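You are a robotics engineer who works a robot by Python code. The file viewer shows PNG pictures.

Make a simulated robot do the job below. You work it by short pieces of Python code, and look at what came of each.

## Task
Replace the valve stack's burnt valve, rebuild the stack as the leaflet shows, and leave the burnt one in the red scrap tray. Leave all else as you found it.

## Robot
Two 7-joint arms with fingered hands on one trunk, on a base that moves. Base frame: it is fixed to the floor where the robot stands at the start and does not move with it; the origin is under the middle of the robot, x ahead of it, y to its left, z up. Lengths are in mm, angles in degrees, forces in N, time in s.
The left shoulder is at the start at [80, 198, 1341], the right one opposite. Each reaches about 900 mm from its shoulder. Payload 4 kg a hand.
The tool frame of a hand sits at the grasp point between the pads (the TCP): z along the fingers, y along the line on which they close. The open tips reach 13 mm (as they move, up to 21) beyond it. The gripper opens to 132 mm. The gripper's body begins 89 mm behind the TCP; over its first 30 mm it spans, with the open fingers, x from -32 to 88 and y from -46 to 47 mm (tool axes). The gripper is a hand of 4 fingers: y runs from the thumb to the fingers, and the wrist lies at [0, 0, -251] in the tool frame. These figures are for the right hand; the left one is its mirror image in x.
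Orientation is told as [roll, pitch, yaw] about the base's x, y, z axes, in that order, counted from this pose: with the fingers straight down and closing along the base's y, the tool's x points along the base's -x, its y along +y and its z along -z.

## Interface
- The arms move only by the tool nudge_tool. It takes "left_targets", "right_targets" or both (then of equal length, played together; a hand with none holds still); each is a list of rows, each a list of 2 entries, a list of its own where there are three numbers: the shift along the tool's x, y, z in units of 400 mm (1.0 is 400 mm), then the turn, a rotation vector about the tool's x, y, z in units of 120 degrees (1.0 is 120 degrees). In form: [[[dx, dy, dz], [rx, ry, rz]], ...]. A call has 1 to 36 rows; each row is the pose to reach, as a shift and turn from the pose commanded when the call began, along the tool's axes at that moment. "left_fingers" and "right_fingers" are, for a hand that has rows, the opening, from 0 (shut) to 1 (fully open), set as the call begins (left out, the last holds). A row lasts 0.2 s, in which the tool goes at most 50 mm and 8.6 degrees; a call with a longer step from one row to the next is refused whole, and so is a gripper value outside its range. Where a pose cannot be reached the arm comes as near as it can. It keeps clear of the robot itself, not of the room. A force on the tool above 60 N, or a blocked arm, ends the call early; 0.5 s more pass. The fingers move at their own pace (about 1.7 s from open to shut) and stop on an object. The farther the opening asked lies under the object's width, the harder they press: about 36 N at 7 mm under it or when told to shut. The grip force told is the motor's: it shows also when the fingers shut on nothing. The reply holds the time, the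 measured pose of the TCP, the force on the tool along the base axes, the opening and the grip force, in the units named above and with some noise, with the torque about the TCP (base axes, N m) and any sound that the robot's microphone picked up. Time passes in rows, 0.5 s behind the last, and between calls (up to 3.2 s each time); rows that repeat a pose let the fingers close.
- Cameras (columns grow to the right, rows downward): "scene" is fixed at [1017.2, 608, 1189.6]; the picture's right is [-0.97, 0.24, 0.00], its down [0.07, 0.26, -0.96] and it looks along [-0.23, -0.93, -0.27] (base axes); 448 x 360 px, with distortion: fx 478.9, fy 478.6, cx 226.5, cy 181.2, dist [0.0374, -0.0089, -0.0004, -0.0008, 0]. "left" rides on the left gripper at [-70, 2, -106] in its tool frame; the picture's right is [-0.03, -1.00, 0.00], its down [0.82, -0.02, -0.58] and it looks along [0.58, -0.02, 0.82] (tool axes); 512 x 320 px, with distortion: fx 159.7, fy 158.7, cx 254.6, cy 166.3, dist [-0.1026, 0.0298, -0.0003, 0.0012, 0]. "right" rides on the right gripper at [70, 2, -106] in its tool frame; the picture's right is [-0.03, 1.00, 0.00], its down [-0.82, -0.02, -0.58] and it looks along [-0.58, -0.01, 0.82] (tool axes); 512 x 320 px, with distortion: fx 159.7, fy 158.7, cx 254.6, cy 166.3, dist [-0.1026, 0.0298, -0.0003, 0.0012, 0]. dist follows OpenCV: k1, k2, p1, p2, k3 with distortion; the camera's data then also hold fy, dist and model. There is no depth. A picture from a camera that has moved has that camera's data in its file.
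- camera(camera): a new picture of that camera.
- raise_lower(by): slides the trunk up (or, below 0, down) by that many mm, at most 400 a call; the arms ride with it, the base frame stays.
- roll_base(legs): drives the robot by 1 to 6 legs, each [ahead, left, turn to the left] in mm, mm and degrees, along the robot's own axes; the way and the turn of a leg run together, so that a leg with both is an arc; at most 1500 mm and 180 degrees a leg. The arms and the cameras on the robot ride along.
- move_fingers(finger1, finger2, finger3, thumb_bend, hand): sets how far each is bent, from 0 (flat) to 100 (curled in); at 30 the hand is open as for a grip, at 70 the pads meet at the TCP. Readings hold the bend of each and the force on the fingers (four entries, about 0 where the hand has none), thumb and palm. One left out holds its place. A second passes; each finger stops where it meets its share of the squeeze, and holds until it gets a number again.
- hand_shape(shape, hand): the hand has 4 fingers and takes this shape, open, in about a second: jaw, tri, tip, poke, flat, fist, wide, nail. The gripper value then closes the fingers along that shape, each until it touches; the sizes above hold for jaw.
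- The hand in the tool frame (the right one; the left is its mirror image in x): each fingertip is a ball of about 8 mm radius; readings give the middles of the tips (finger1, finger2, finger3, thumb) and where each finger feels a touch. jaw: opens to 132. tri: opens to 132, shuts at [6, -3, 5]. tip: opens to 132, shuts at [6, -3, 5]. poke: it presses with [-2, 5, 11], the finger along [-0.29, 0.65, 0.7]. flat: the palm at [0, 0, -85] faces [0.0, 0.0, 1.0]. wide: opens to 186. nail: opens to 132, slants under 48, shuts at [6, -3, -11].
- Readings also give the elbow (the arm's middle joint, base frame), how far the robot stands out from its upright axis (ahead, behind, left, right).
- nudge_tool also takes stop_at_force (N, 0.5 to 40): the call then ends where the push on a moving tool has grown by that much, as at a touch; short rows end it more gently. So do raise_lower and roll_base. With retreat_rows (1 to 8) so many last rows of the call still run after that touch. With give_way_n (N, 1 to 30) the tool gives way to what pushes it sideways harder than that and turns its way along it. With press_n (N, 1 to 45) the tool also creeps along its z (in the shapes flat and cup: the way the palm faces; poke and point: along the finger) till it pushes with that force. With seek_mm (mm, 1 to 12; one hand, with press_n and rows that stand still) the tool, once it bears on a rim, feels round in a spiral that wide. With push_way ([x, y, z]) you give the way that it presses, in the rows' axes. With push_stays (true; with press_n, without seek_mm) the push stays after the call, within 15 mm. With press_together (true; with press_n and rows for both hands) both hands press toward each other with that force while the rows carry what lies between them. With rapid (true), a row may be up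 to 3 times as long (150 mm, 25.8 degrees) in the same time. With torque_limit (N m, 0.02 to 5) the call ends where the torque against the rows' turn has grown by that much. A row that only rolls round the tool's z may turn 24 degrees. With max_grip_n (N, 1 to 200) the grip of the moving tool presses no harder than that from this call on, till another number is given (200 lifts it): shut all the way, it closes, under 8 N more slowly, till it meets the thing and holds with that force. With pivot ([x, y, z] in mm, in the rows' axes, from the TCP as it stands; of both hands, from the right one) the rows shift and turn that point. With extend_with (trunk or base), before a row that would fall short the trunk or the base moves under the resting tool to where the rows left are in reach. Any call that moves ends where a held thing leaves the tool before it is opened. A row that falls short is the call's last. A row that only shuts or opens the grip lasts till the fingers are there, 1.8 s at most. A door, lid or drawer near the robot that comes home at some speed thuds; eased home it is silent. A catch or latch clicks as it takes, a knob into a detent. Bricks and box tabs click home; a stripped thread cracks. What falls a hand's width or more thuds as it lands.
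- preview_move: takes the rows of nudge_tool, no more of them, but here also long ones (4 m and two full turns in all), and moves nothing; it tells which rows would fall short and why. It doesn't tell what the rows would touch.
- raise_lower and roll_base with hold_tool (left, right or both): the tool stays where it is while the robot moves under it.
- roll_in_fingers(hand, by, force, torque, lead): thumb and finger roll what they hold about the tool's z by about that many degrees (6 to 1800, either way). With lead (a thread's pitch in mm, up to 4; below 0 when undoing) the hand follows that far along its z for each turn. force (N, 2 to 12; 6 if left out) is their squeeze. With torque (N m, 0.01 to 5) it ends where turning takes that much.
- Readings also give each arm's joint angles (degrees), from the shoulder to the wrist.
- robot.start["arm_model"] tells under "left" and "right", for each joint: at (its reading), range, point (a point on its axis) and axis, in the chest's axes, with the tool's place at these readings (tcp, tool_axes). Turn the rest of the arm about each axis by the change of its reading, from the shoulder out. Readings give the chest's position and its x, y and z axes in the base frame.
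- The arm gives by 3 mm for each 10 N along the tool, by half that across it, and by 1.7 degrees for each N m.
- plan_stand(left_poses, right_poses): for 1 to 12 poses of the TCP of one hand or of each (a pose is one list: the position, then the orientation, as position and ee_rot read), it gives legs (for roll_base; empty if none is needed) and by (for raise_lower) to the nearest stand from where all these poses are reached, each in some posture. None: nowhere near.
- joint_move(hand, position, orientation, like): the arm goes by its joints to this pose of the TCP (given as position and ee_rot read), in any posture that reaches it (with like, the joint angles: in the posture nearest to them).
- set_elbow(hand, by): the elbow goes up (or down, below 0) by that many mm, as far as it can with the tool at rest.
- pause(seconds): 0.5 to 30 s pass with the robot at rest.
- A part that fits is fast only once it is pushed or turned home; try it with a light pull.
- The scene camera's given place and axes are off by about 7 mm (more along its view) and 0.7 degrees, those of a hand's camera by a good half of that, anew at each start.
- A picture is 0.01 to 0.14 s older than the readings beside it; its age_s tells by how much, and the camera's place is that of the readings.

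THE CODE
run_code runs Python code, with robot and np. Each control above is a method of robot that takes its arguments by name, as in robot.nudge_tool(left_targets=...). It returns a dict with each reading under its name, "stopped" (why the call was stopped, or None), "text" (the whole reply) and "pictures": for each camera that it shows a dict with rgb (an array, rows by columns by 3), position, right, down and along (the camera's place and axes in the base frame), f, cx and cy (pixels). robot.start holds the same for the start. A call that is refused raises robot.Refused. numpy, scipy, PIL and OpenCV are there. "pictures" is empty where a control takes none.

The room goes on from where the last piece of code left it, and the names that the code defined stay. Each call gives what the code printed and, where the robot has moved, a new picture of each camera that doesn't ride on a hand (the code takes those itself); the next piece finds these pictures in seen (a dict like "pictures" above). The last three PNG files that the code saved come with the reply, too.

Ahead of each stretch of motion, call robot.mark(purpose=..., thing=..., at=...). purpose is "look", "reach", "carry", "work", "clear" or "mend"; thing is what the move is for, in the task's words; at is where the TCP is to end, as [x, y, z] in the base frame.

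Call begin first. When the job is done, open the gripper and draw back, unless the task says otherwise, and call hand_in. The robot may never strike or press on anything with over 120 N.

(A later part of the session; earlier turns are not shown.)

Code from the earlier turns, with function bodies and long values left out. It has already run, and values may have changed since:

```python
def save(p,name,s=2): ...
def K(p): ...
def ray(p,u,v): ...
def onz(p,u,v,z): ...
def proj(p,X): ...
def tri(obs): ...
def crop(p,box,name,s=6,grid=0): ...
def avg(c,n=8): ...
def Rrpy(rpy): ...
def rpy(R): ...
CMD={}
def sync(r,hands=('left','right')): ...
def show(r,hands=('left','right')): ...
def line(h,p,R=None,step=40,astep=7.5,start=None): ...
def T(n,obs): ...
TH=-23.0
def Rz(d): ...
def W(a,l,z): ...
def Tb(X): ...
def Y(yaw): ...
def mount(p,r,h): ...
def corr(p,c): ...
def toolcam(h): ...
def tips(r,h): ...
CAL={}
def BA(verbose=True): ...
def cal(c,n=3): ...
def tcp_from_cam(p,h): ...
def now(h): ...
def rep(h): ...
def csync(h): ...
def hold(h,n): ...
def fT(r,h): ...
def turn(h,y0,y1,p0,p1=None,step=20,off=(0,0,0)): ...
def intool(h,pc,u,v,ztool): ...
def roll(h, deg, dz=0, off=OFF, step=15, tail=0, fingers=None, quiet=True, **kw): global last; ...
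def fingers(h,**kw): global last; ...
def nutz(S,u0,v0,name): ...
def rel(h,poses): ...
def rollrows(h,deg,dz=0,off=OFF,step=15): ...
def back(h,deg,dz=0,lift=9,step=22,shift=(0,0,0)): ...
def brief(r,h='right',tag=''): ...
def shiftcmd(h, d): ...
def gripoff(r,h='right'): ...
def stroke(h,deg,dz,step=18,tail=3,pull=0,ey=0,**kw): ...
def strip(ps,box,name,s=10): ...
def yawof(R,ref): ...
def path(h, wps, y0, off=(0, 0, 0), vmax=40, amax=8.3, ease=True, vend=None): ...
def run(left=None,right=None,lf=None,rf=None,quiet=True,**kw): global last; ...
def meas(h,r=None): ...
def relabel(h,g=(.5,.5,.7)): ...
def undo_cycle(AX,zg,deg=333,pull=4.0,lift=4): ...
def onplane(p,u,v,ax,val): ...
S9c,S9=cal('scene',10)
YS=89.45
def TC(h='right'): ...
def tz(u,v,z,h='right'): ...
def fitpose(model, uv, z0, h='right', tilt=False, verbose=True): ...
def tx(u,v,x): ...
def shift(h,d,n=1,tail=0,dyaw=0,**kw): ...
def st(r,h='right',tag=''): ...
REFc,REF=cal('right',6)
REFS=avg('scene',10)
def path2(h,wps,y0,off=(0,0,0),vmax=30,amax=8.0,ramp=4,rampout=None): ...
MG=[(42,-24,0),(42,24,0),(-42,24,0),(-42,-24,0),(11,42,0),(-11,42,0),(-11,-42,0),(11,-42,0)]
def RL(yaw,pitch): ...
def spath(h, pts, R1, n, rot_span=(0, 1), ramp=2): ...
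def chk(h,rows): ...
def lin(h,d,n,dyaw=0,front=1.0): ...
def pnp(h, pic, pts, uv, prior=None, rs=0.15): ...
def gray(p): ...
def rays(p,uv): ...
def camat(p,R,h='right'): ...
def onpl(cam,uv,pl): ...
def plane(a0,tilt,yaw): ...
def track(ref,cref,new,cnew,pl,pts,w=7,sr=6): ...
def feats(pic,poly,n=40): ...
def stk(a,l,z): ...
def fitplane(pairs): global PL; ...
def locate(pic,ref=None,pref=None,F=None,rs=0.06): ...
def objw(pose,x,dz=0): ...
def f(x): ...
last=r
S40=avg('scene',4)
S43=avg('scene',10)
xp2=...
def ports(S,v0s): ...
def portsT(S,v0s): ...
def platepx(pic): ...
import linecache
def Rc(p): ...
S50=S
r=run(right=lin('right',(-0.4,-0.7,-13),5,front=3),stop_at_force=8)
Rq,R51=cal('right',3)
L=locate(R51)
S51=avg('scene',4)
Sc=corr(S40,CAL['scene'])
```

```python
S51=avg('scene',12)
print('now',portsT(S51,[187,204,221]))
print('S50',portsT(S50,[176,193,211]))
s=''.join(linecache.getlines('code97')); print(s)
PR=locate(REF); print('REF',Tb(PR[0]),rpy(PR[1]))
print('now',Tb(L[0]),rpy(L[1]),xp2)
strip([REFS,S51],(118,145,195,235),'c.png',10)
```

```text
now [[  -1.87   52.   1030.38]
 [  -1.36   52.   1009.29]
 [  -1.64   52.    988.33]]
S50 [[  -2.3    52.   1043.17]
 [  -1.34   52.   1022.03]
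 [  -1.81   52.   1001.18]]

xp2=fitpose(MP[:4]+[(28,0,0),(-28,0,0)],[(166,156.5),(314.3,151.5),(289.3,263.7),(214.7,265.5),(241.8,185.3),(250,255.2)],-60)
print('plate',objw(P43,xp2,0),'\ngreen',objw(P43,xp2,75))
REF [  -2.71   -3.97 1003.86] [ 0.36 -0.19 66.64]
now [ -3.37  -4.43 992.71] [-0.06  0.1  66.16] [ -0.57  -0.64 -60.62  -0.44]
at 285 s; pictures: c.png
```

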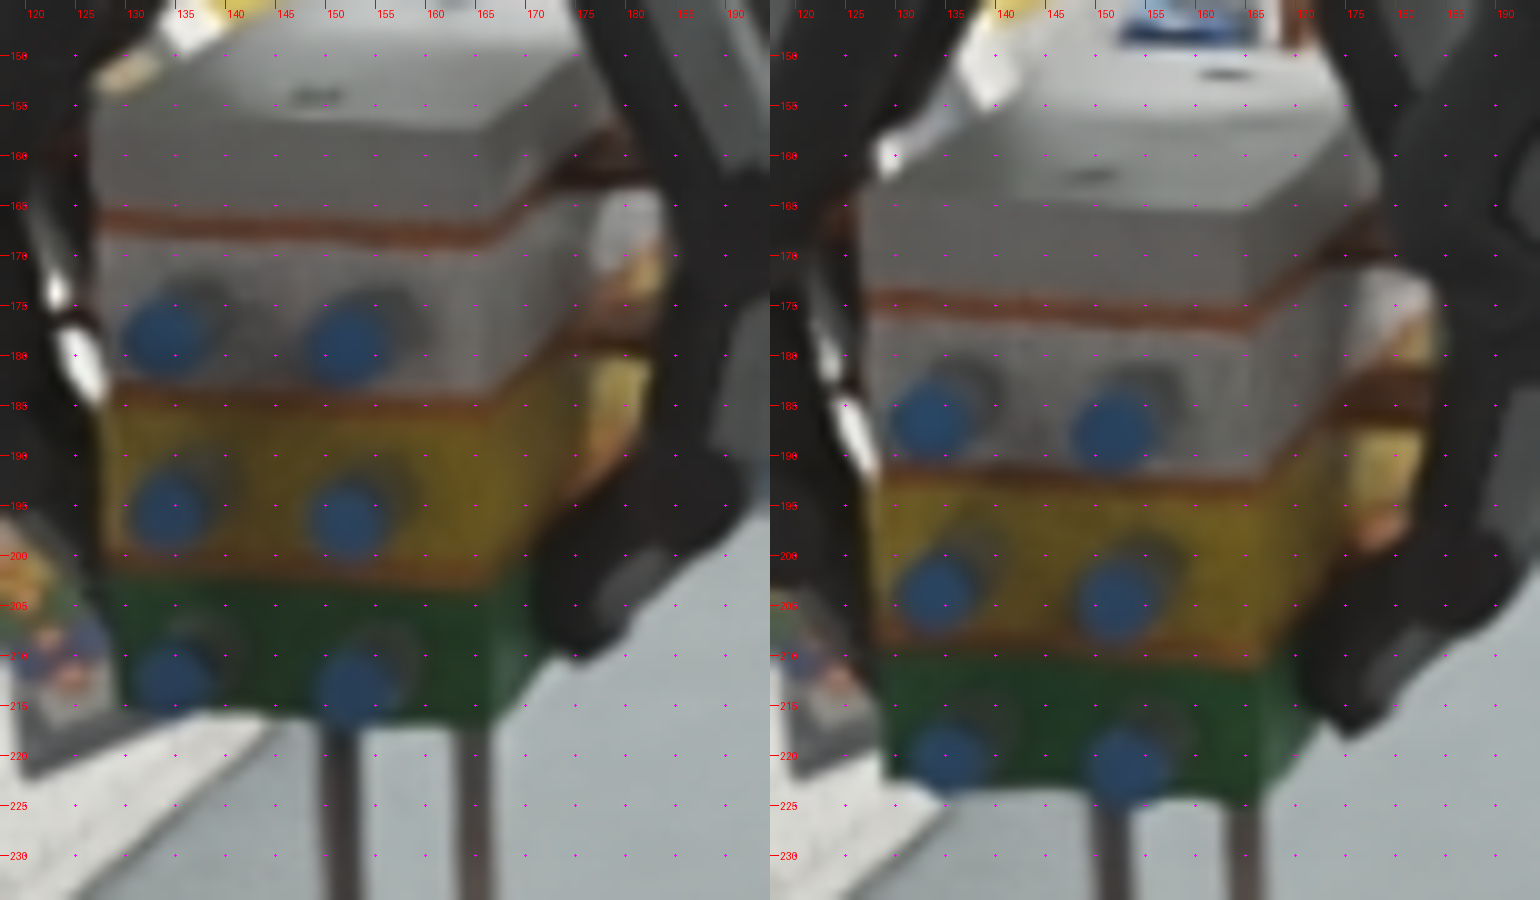

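```python
print('orig',portsT(S9,[243,259,275])); print('REF',portsT(REFS,[178,196,213])); print('S43',portsT(S43,[169,187,204]))
S52=avg('scene',20)
g=dict(S52); im=S52['rgb'].astype(float); g['rgb']=(255*np.clip(im/150,0,1)**0.8).astype(np.uint8)
crop(g,(115,160,195,232),'c.png',14,5)
R52=avg('right',8); crop(R52,(150,110,350,280),'b.png',6,10)
Lc=avg('left',4); save(Lc,'a.png',2)
```

```text
orig [[ -1.64  52.   960.23]
 [ -1.4   52.   938.91]
 [ -0.95  52.   917.68]]
REF [[  -2.82   52.   1040.67]
 [  -2.04   52.   1019.2 ]
 [  -1.65   52.    998.24]]
S43 [[  -3.77   52.   1051.24]
 [  -3.28   52.   1030.59]
 [  -3.49   52.   1009.59]]
at 285 s; pictures: c.png, b.png, a.png
```

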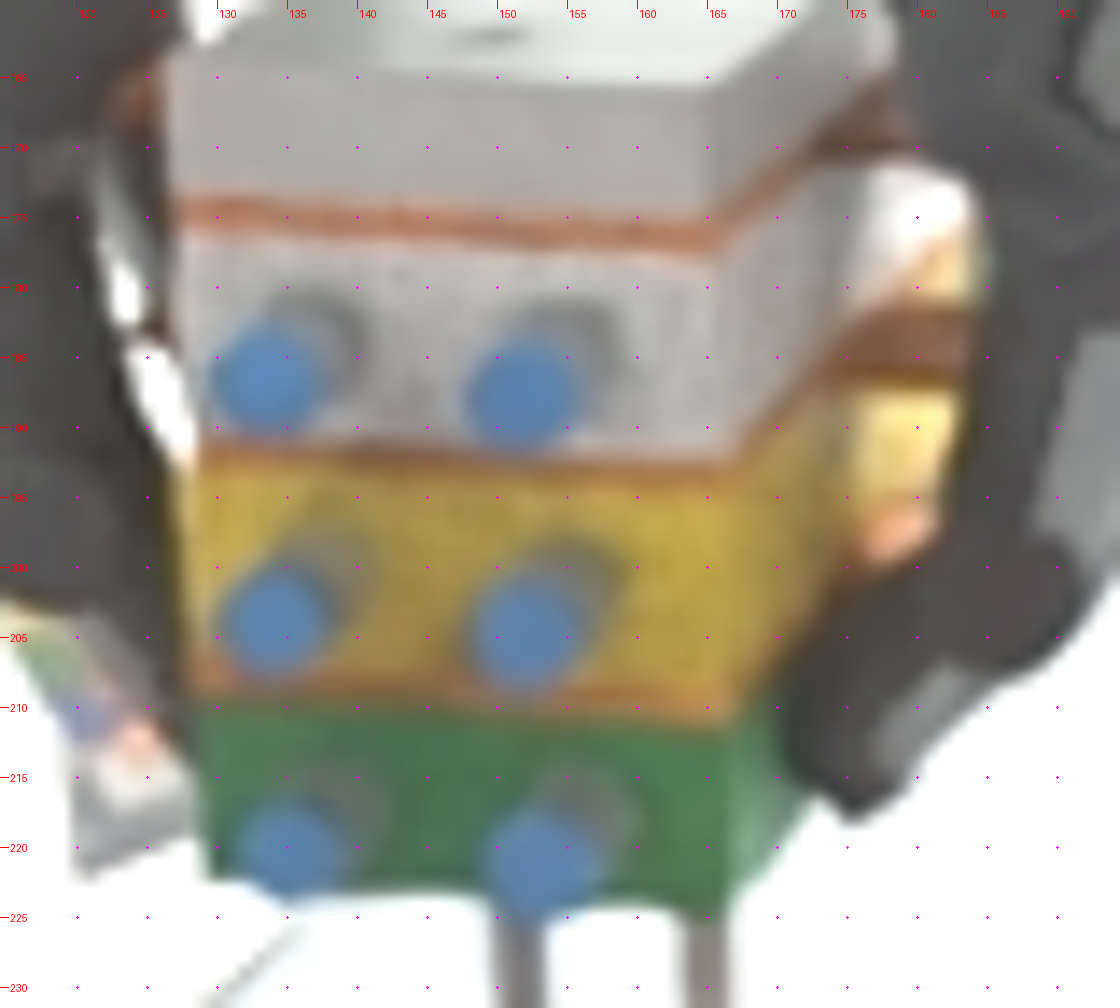

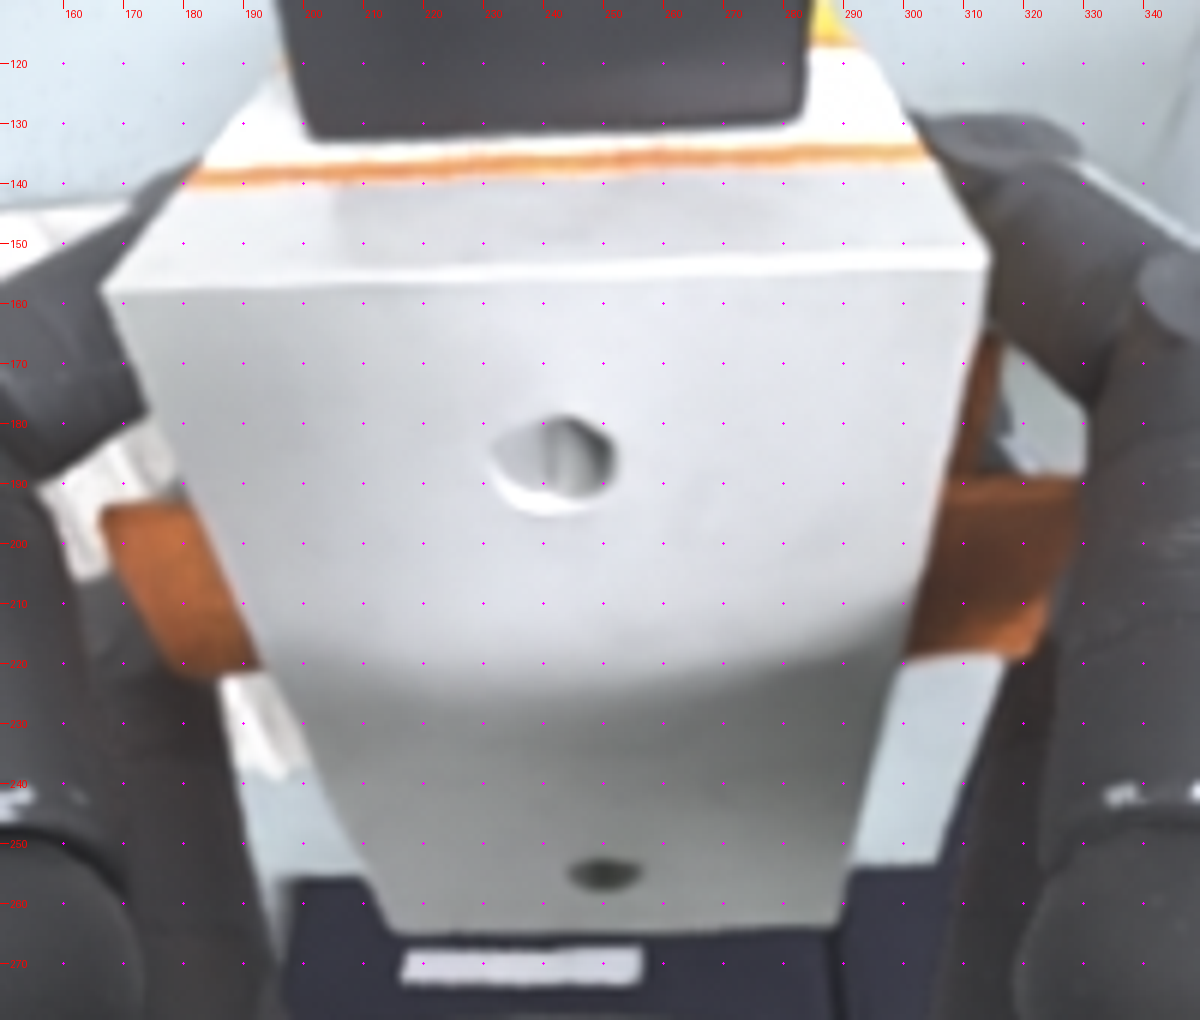

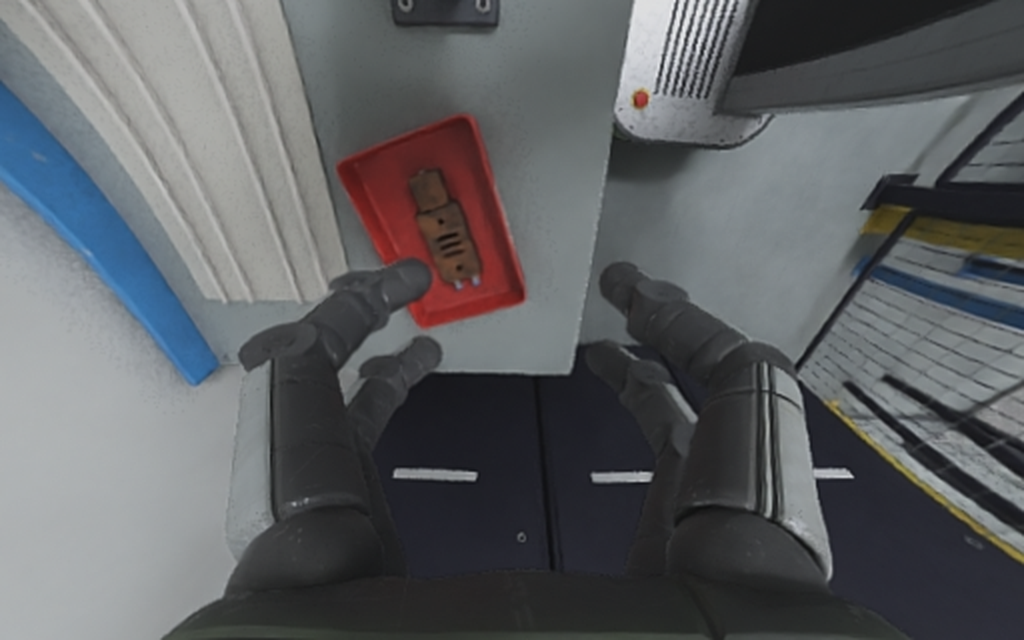

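```python
robot.mark(purpose='work',thing='upper valves and end plate, eased over the rod tips',at=W(-3,-3.6,989).tolist())
p,Rr=CMD['right']; rows=[]
for k in range(1,11):
    rad=1.1*min(1,k/2,(10-k)/2); ph=np.radians(45*k)
    rows.append((p+Rz(TH)@np.array([0.1+rad*np.cos(ph),0.3+rad*np.sin(ph),-5*k/10]),Rr))
r=run(right=rows+[rows[-1]]*3,stop_at_force=16)
print(r['stopped'],fT(r,'right'),np.array(r['right_ft_torque'])@Rz(TH),Tb(CMD['right'][0]),r['right_finger forces'],r['right_touch'])
Rq,R53=cal('right',3); print(platepx(R53)); L=locate(R53); print(L[2:], objw(L,xp2,75))
S53=avg('scene',10); print(portsT(S53,[190,207,224]))
g=dict(S53); im=S53['rgb'].astype(float); g['rgb']=(255*np.clip(im/150,0,1)**0.8).astype(np.uint8)
crop(g,(115,150,195,232),'c.png',12,5); crop(R53,(150,110,350,280),'b.png',5,10)
```

```text
None [-2.2   1.91 -5.27] [ 0.07  0.04 -0.06] [ -2.94  -3.56 989.14] [33.7, 30.9, 33.8, 0.0, 29.4, 0.0] [[17.5, 21.6, 3.3], [-17.7, 22.2, 3.7], [-17.5, -25.8, 3.1], [19.1, -26.1, 3.2]]
[(0, 0, 0.96), (0, 0, 0.77), (-9, 1, 1.0)]
(35, 0.059092609362036974) (array([ -2.59,  -4.1 , 972.17]), array([ -2.79, -32.1 , 972.13]), array([ -2.39,  23.9 , 972.21]))
[[  -1.8    52.   1024.44]
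 [  -1.14   52.   1003.48]
 [  -1.77   52.    982.62]]
at 288 s; pictures: scene, c.png, b.png
```

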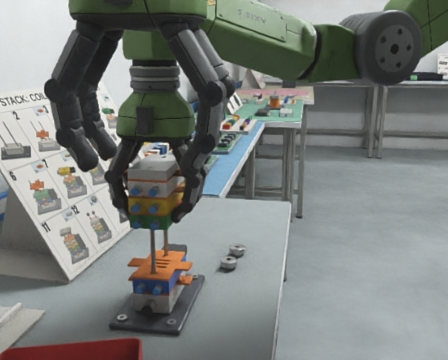

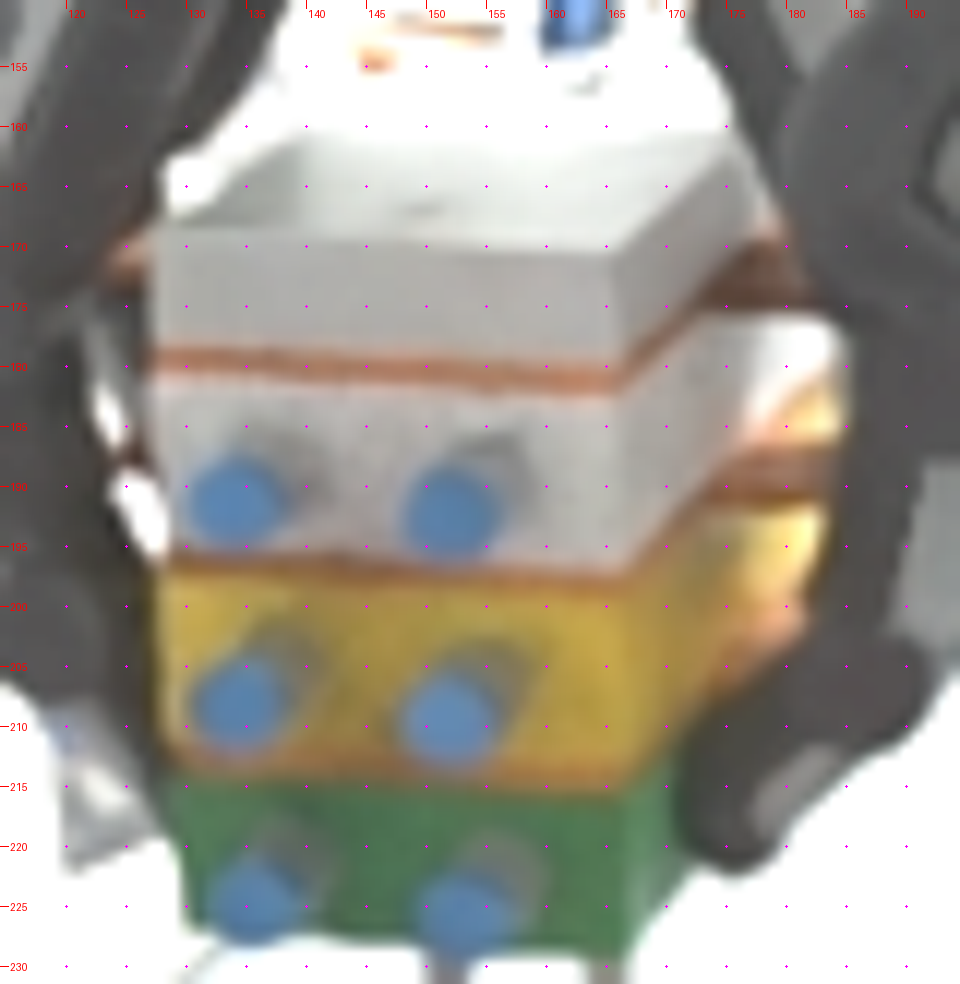

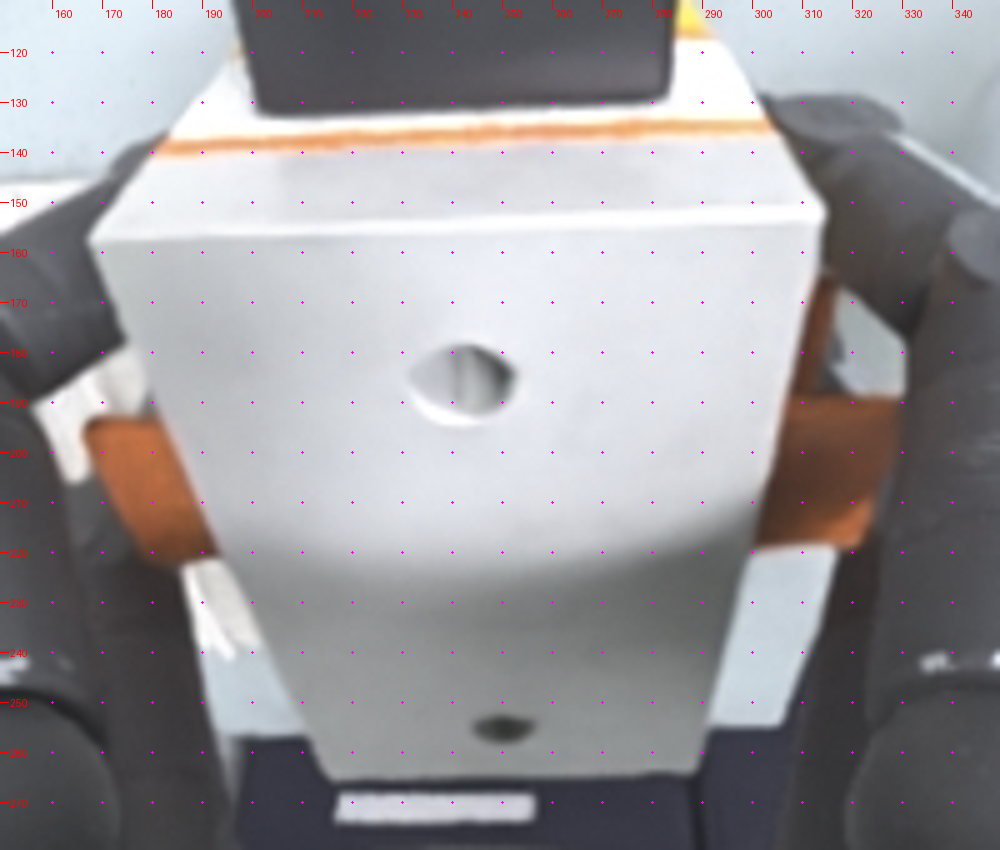

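```python
robot.mark(purpose='carry',thing='upper valves and end plate, down the rods',at=W(-3,-3.6,924).tolist())
def packcheck(r,name=True):
    global R53,S53,L
    print(r['stopped'],fT(r,'right'),np.array(r['right_ft_torque'])@Rz(TH),Tb(CMD['right'][0]))
    Rq,R53=cal('right',3); pp=platepx(R53); print(pp[:2]); L=locate(R53); o=objw(L,xp2,75); print(L[2:], o)
    S53=avg('scene',8); v=221+(978.3-o[0][2])*0.745; print(portsT(S53,[v-33.5,v-16.5,v]))
    g=dict(S53); im=S53['rgb'].astype(float); g['rgb']=(255*np.clip(im/170,0,1)**0.8).astype(np.uint8)
    crop(g,(112,int(v)-75,198,int(v)+22),'c.png',10,5); crop(R53,(150,110,350,280),'b.png',4,10)
    return pp,o
r=run(right=lin('right',(-0.3,0.3,-21),6,front=3),stop_at_force=10)
pp,o=packcheck(r)
```

```text
None [-0.67  0.8  -5.3 ] [0.06 0.01 0.03] [ -3.24  -3.26 968.14]
[(0, 0, 0.98), (0, -1, 0.76)]
(31, 0.12295889825263631) (array([ -2.24,  -3.2 , 949.83]), array([ -2.46, -31.19, 949.83]), array([ -2.03,  24.8 , 949.82]))
[[  -2.17   52.   1002.67]
 [  -1.92   52.    981.7 ]
 [  -2.05   52.    960.65]]
at 290 s; pictures: scene, c.png, b.png
```

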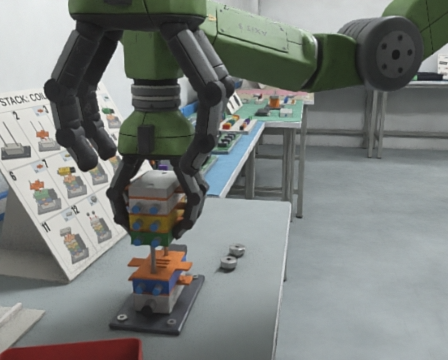

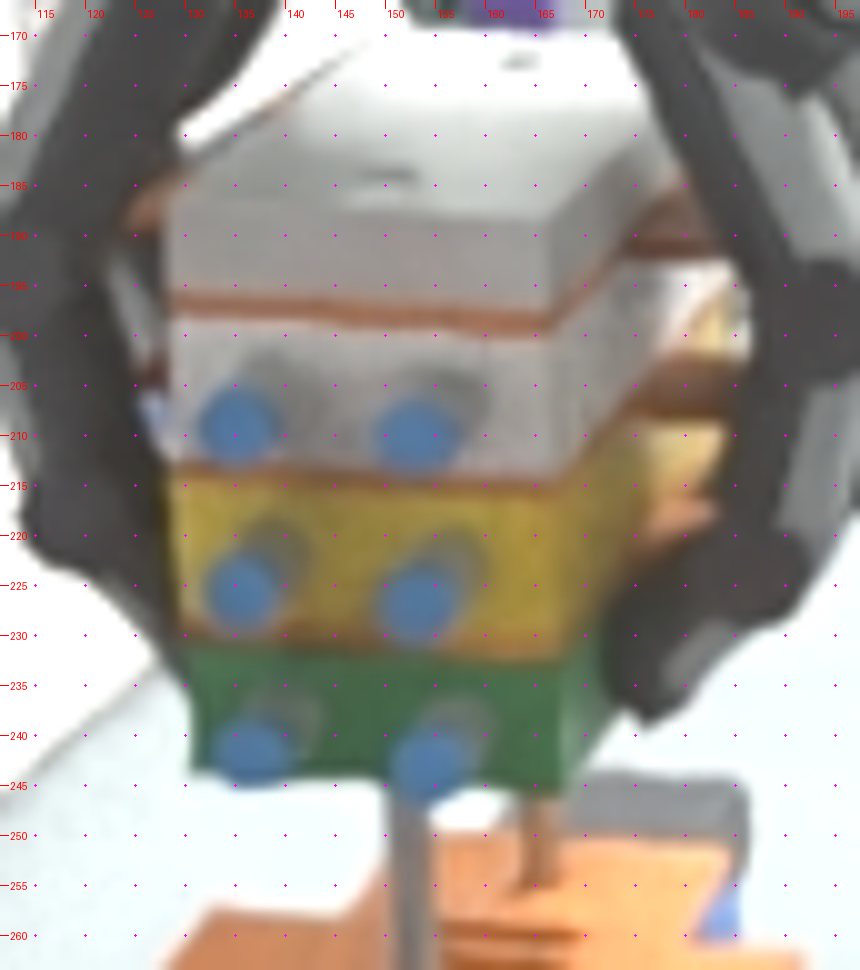

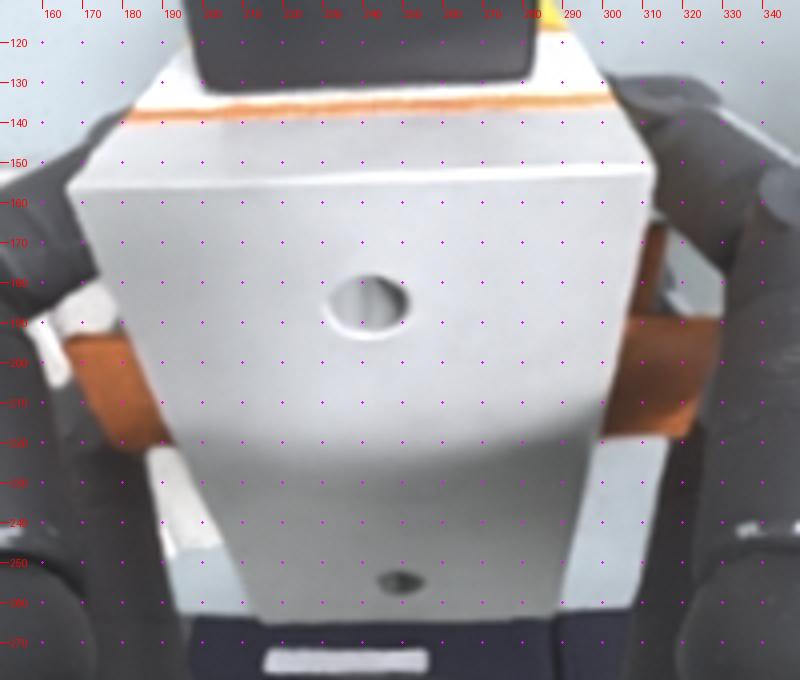

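```python
r=run(right=lin('right',(0,-0.1,-24),6,front=3),stop_at_force=10)
pp,o=packcheck(r)
if r['stopped'] is None and max(abs(pp[0][0]),abs(pp[0][1]),abs(pp[1][0]),abs(pp[1][1]))<=2:
    r=run(right=lin('right',(0.2,-0.3,-(o[0][2]-907.5)-4),7,front=2),stop_at_force=9)
    pp,o=packcheck(r)
```

```text
None [-1.35  1.38 -4.7 ] [ 0.04 -0.01 -0.02] [ -3.24  -3.36 944.14]
[(0, 1, 0.97), (-2, 0, 0.83)]
(16, 0.16172069703569428) (array([ -0.99,  -4.25, 925.41]), array([ -1.19, -32.25, 925.38]), array([ -0.79,  23.75, 925.44]))
[[ -1.81  52.   979.35]
 [ -1.4   52.   958.57]
 [ -1.82  52.   937.98]]
None [-1.43  0.04  1.3 ] [-0.03  0.05  0.  ] [ -3.04  -3.66 922.23]
[(2, 1, 0.36), (-2, 12, 0.31)]
(9, 0.29817371976046314) (array([ -0.74,  -4.55, 906.98]), array([ -0.92, -32.55, 906.93]), array([ -0.56,  23.45, 907.02]))
[[ -1.49  52.   959.76]
 [ -0.75  52.   938.74]
 [ -1.36  52.   916.83]]
at 293 s; pictures: scene, c.png, b.png
```

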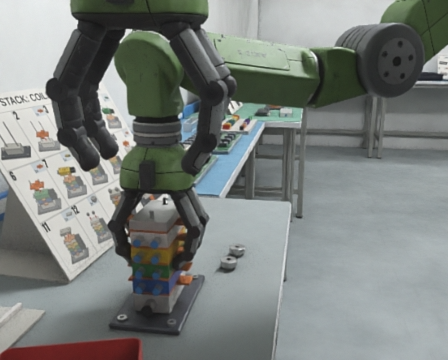

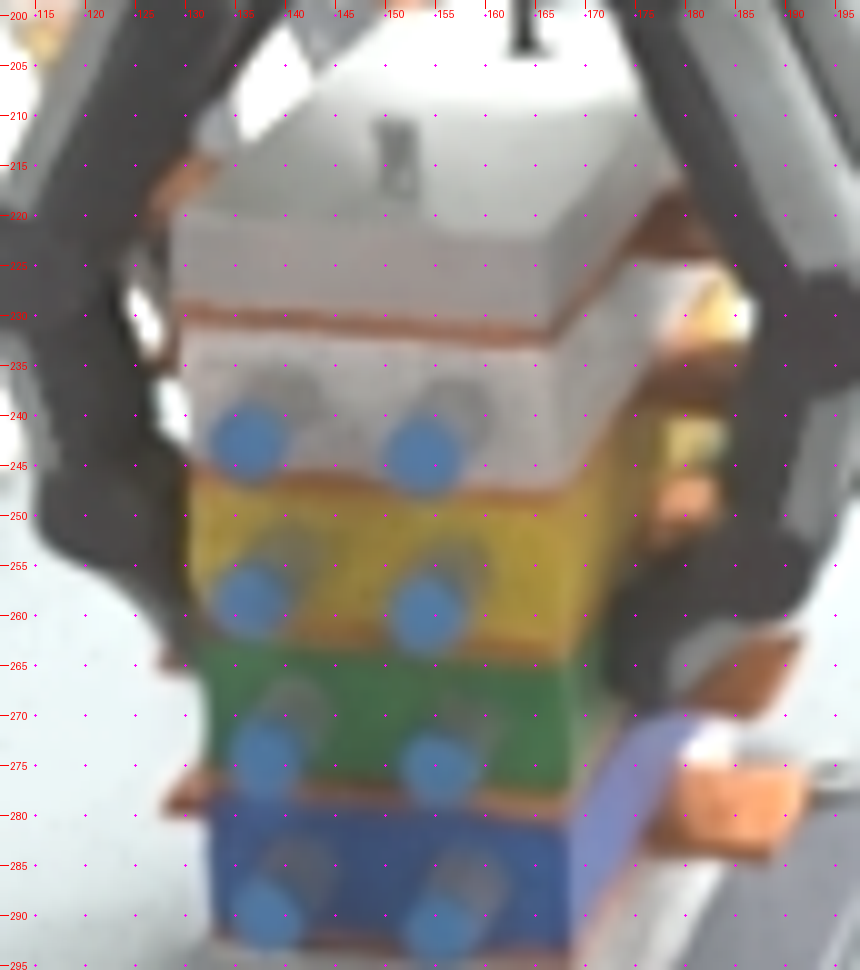

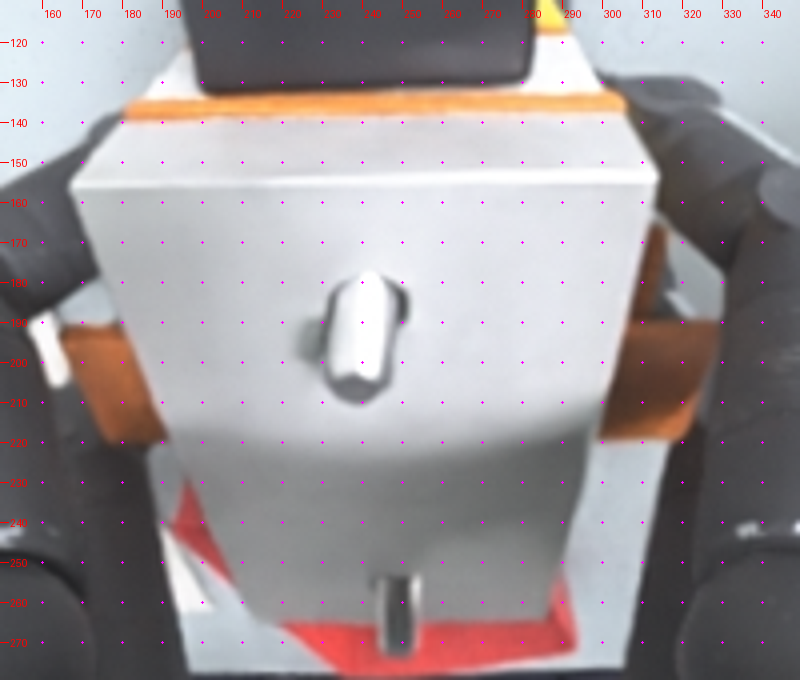

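```python
robot.mark(purpose='clear',thing='valve stack',at=W(-3,-4,1015).tolist())
c=Tb(CMD['right'][0])
rows=[(CMD['right'][0]+[0,0,1.0],CMD['right'][1])]*4
rows+=spath('right',[(c[0]+0.5,c[1],960),(c[0]+0.5,c[1]-1,1018)],Y(YS),6)
print(chk('right',rows)); print(np.array([Tb(p) for p,R in rows]).round())
print(MG)
```

```text
(np.float64(23.9), np.float64(0.1))
[[  -3.   -4.  923.]
 [  -3.   -4.  923.]
 [  -3.   -4.  923.]
 [  -3.   -4.  923.]
 [  -3.   -4.  930.]
 [  -3.   -4.  946.]
 [  -3.   -4.  970.]
 [  -3.   -4.  994.]
 [  -3.   -4. 1010.]
 [  -3.   -5. 1018.]]
[(42, -24, 0), (42, 24, 0), (-42, 24, 0), (-42, -24, 0), (11, 42, 0), (-11, 42, 0), (-11, -42, 0), (11, -42, 0)]
at 293 s; pictures: none, as the robot has not moved
```

```python
rows=[(CMD['right'][0]+[0,0,1.0],CMD['right'][1])]*4
rows+=spath('right',[(c[0]+0.5,c[1],960),(c[0]+0.5,c[1]-4,1005),(-12,-40,1026)],Y(YS),6,ramp=1)
r=run(right=rows,rf=0.76); st(r)
robot.mark(purpose='reach',thing='thumb nut',at=W(-81,-192,866).tolist())
rows=spath('right',[(-40,-110,1015),(-74,-180,955),(-81,-192.2,915),(-81,-192.2,888)],Y(90),10)
print(chk('right',rows))
r=run(right=rows,rf=0.36,max_grip_n=15); st(r)
R55c,R55=cal('right',4); crop(R55,(190,110,320,240),'b.png',7,5)
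S55=avg('scene',6); strip([S9,S55],(105,180,265,320),'c.png',5)
```

```text
t 295.4 None cmd [ -12.  -40. 1026.] read [ -11.33  -40.11 1024.4 ] cam [ -11.24  -41.88 1022.75] [ 0.17 -0.05 89.85] F [ 0.19 -1.22  0.9 ] T [ 0.01  0.03 -0.01] ff [0.0, 0.1, 0.1, 0.0, 0.0, 0.0] w 100.7
(np.float64(30.8), np.float64(0.1))
 t 297.8 None cmd [ -81.  -192.2  888. ] read [ -79.62 -191.21  884.1 ] cam [ -78.64 -193.23  883.98] [ 0.02 -0.23 90.27] F [ 0.01 -1.3   0.2 ] T [-0.05 -0.03 -0.01] ff [0.1, 0.1, 0.0, 0.0, 0.0, 0.1] w 46.6
at 298 s; pictures: scene, b.png, c.png
```

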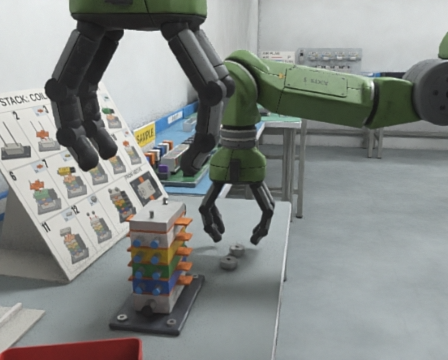

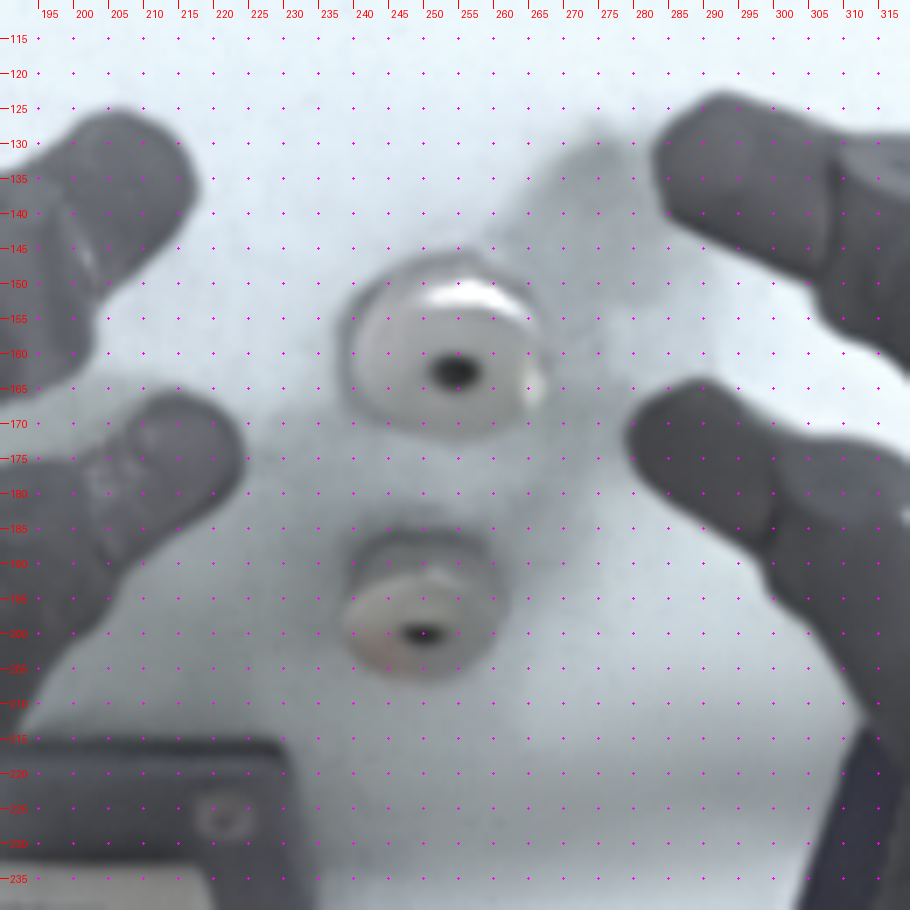

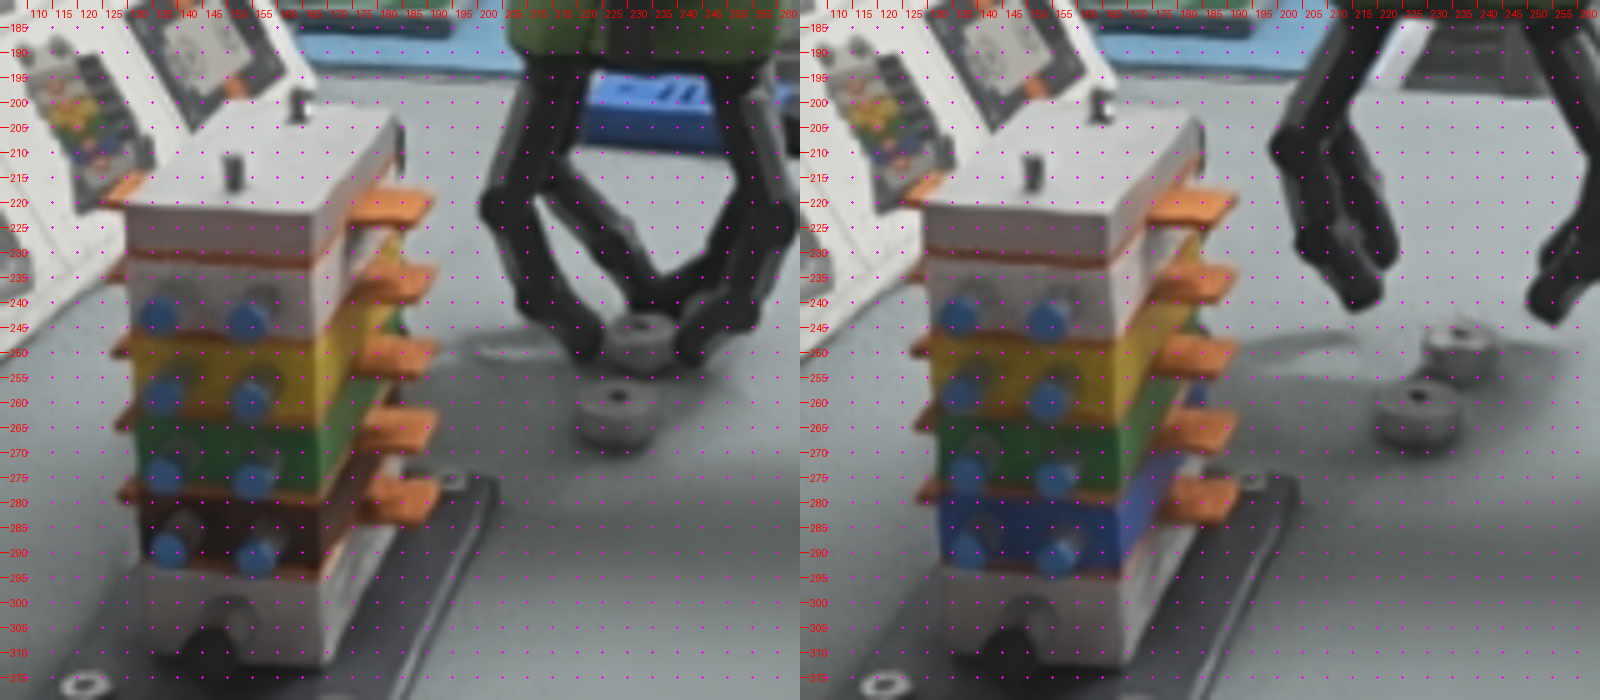

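```python
def darkc(p,u,v,w=6,h=None):
    h=h or w; g=gray(p).astype(float); u=int(round(u)); v=int(round(v)); ys,xs_=np.mgrid[v-h:v+h+1,u-w:u+w+1]; q=g[ys,xs_]
    t=(np.percentile(q,75)+q.min())/2; ww=np.clip(t-q,0,None); return float((ww*xs_).sum()/ww.sum()),float((ww*ys).sum()/ww.sum())
u,v=darkc(R55,254.7,162.7); print(u,v)
for z in (17.7,18.7,19.7): print(z,tz(u,v,z))
print('grip ref',tz(251.5,177.1,0.3))
print(Tb(onz(R55c,u,v,865.3)), Tb(onz(R55c,*darkc(R55,250,200.2,5,3),865.3)))
Sc=corr(S55,CAL['scene']); print([Tb(onz(Sc,*darkc(S55,*q,3,2),865.3)) for q in [(236.5,246.3),(228,259)]])
print(last['right_fingertips'])
```

```text
254.73677736777367 162.72447724477246
17.7 [-15.61   2.88  17.7 ]
18.7 [-16.29   2.87  18.7 ]
19.7 [-16.97   2.85  19.7 ]
grip ref [-18.45  -0.     0.3 ]
[ -81.59 -176.85  865.3 ] [ -74.98 -125.44  865.3 ]
[array([ -82.72, -172.63,  865.3 ]), array([ -76.08, -122.04,  865.3 ])]
[[18.1, 31.9, 5.7], [-17.1, 31.9, 5.0], [-18.0, -31.4, 4.8], [19.5, -31.6, 5.9]]
at 298 s; pictures: none, as the robot has not moved
```

```python
r=run(right=lin('right',(-2.9,-2.0,-18.2),4,front=2),stop_at_force=4); st(r)
R56c,R56=cal('right',4); crop(R56,(200,120,310,230),'b.png',8,5)
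u,v=darkc(R56,251.5,177); print(u,v,tz(u,v,0.3))
S56=avg('scene',6); strip([S9,S56],(195,205,270,280),'c.png',9)
```

```text
t 299.5 None cmd [ -83.9 -194.2  869.8] read [ -83.63 -194.54  866.9 ] cam [ -82.81 -195.36  866.25] [-0.09 -0.29 90.36] F [0.11 0.26 0.4 ] T [-0.01 -0.04 -0.06] ff [0.0, 0.0, 0.1, 0.1, 0.0, 0.1] w 46.6
251.08165225744477 177.15561959654178 [-18.5   -0.36   0.3 ]
at 300 s; pictures: scene, b.png, c.png
```

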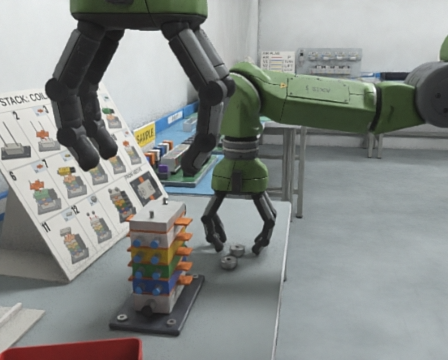

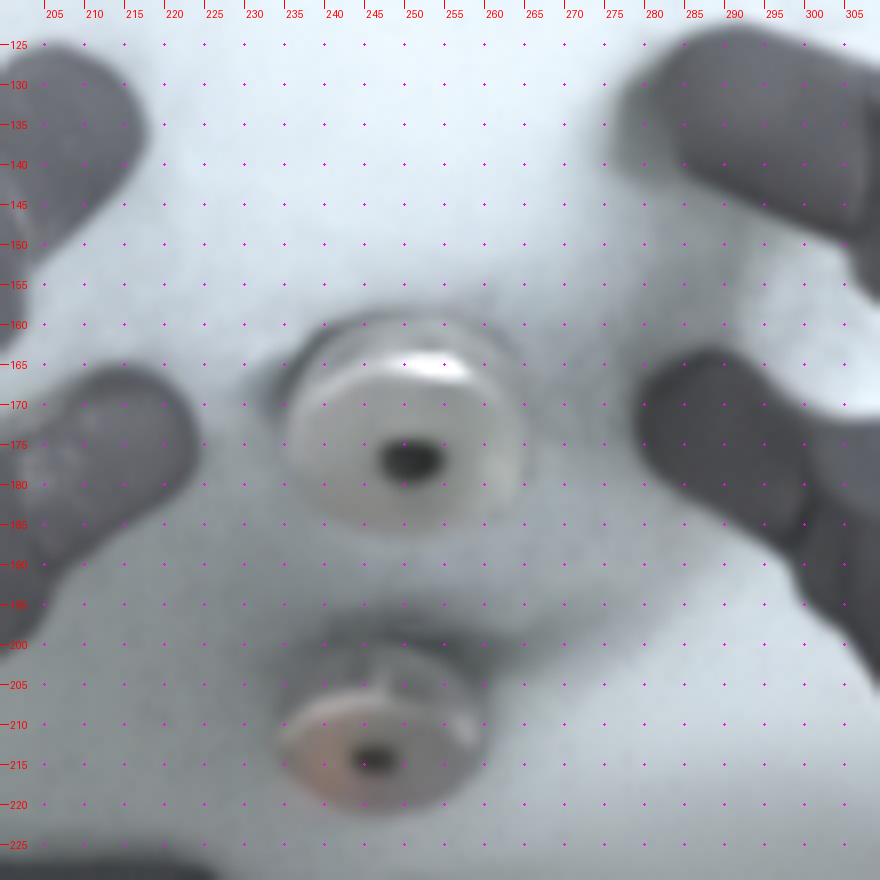

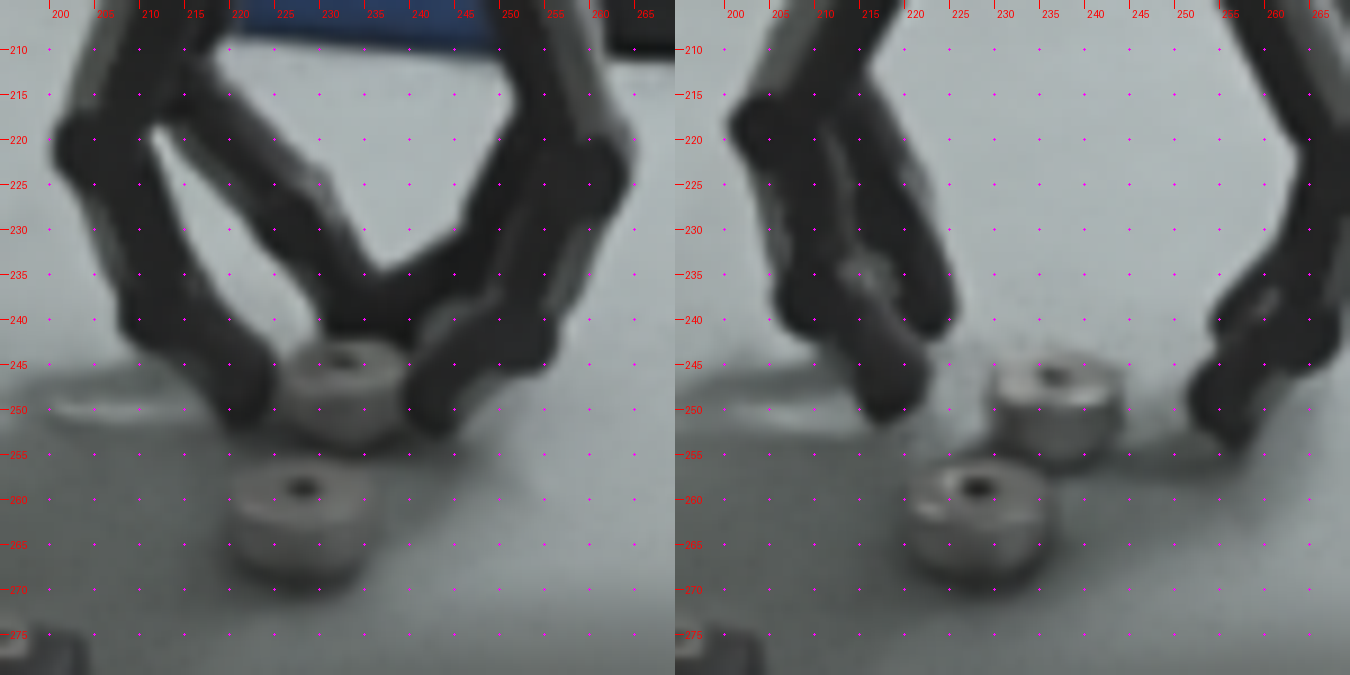

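```python
r=shift('right',(0.2,0.5,-0.7),n=1,tail=5,rf=0,max_grip_n=15); st(r); print(r['right_fingertips'],r.get('right_touch'),r['right_bend'])
R57c,R57=cal('right',4); crop(R57,(200,120,310,230),'b.png',8,5)
u,v=darkc(R57,251.5,177); print(u,v,tz(u,v,0.3))
S57=avg('scene',6); strip([S9,S57],(195,205,270,280),'c.png',9)
```

```text
t 305.7 None cmd [ -83.7 -193.7  869.1] read [ -83.8 -194.4  865.3] cam [ -82.65 -193.23  865.2 ] [-0.02 -0.24 90.42] F [ 0.06 -0.09 -0.1 ] T [0.03 0.01 0.01] ff [0.1, 12.7, 12.7, 0.0, 0.0, 0.0] w 4.7
[[17.0, 6.9, 5.2], [-17.7, 18.2, 3.8], [-18.2, -16.6, 3.6], [19.2, -2.4, 4.9]] [None, [-18.0, 13.1, 4.3], [-19.0, -11.4, 3.9], None] [71.0, 64.0, 65.0, 70.0]
252.49421296296296 178.06712962962962 [-19.54   0.8    0.3 ]
at 306 s; pictures: scene, b.png, c.png
```

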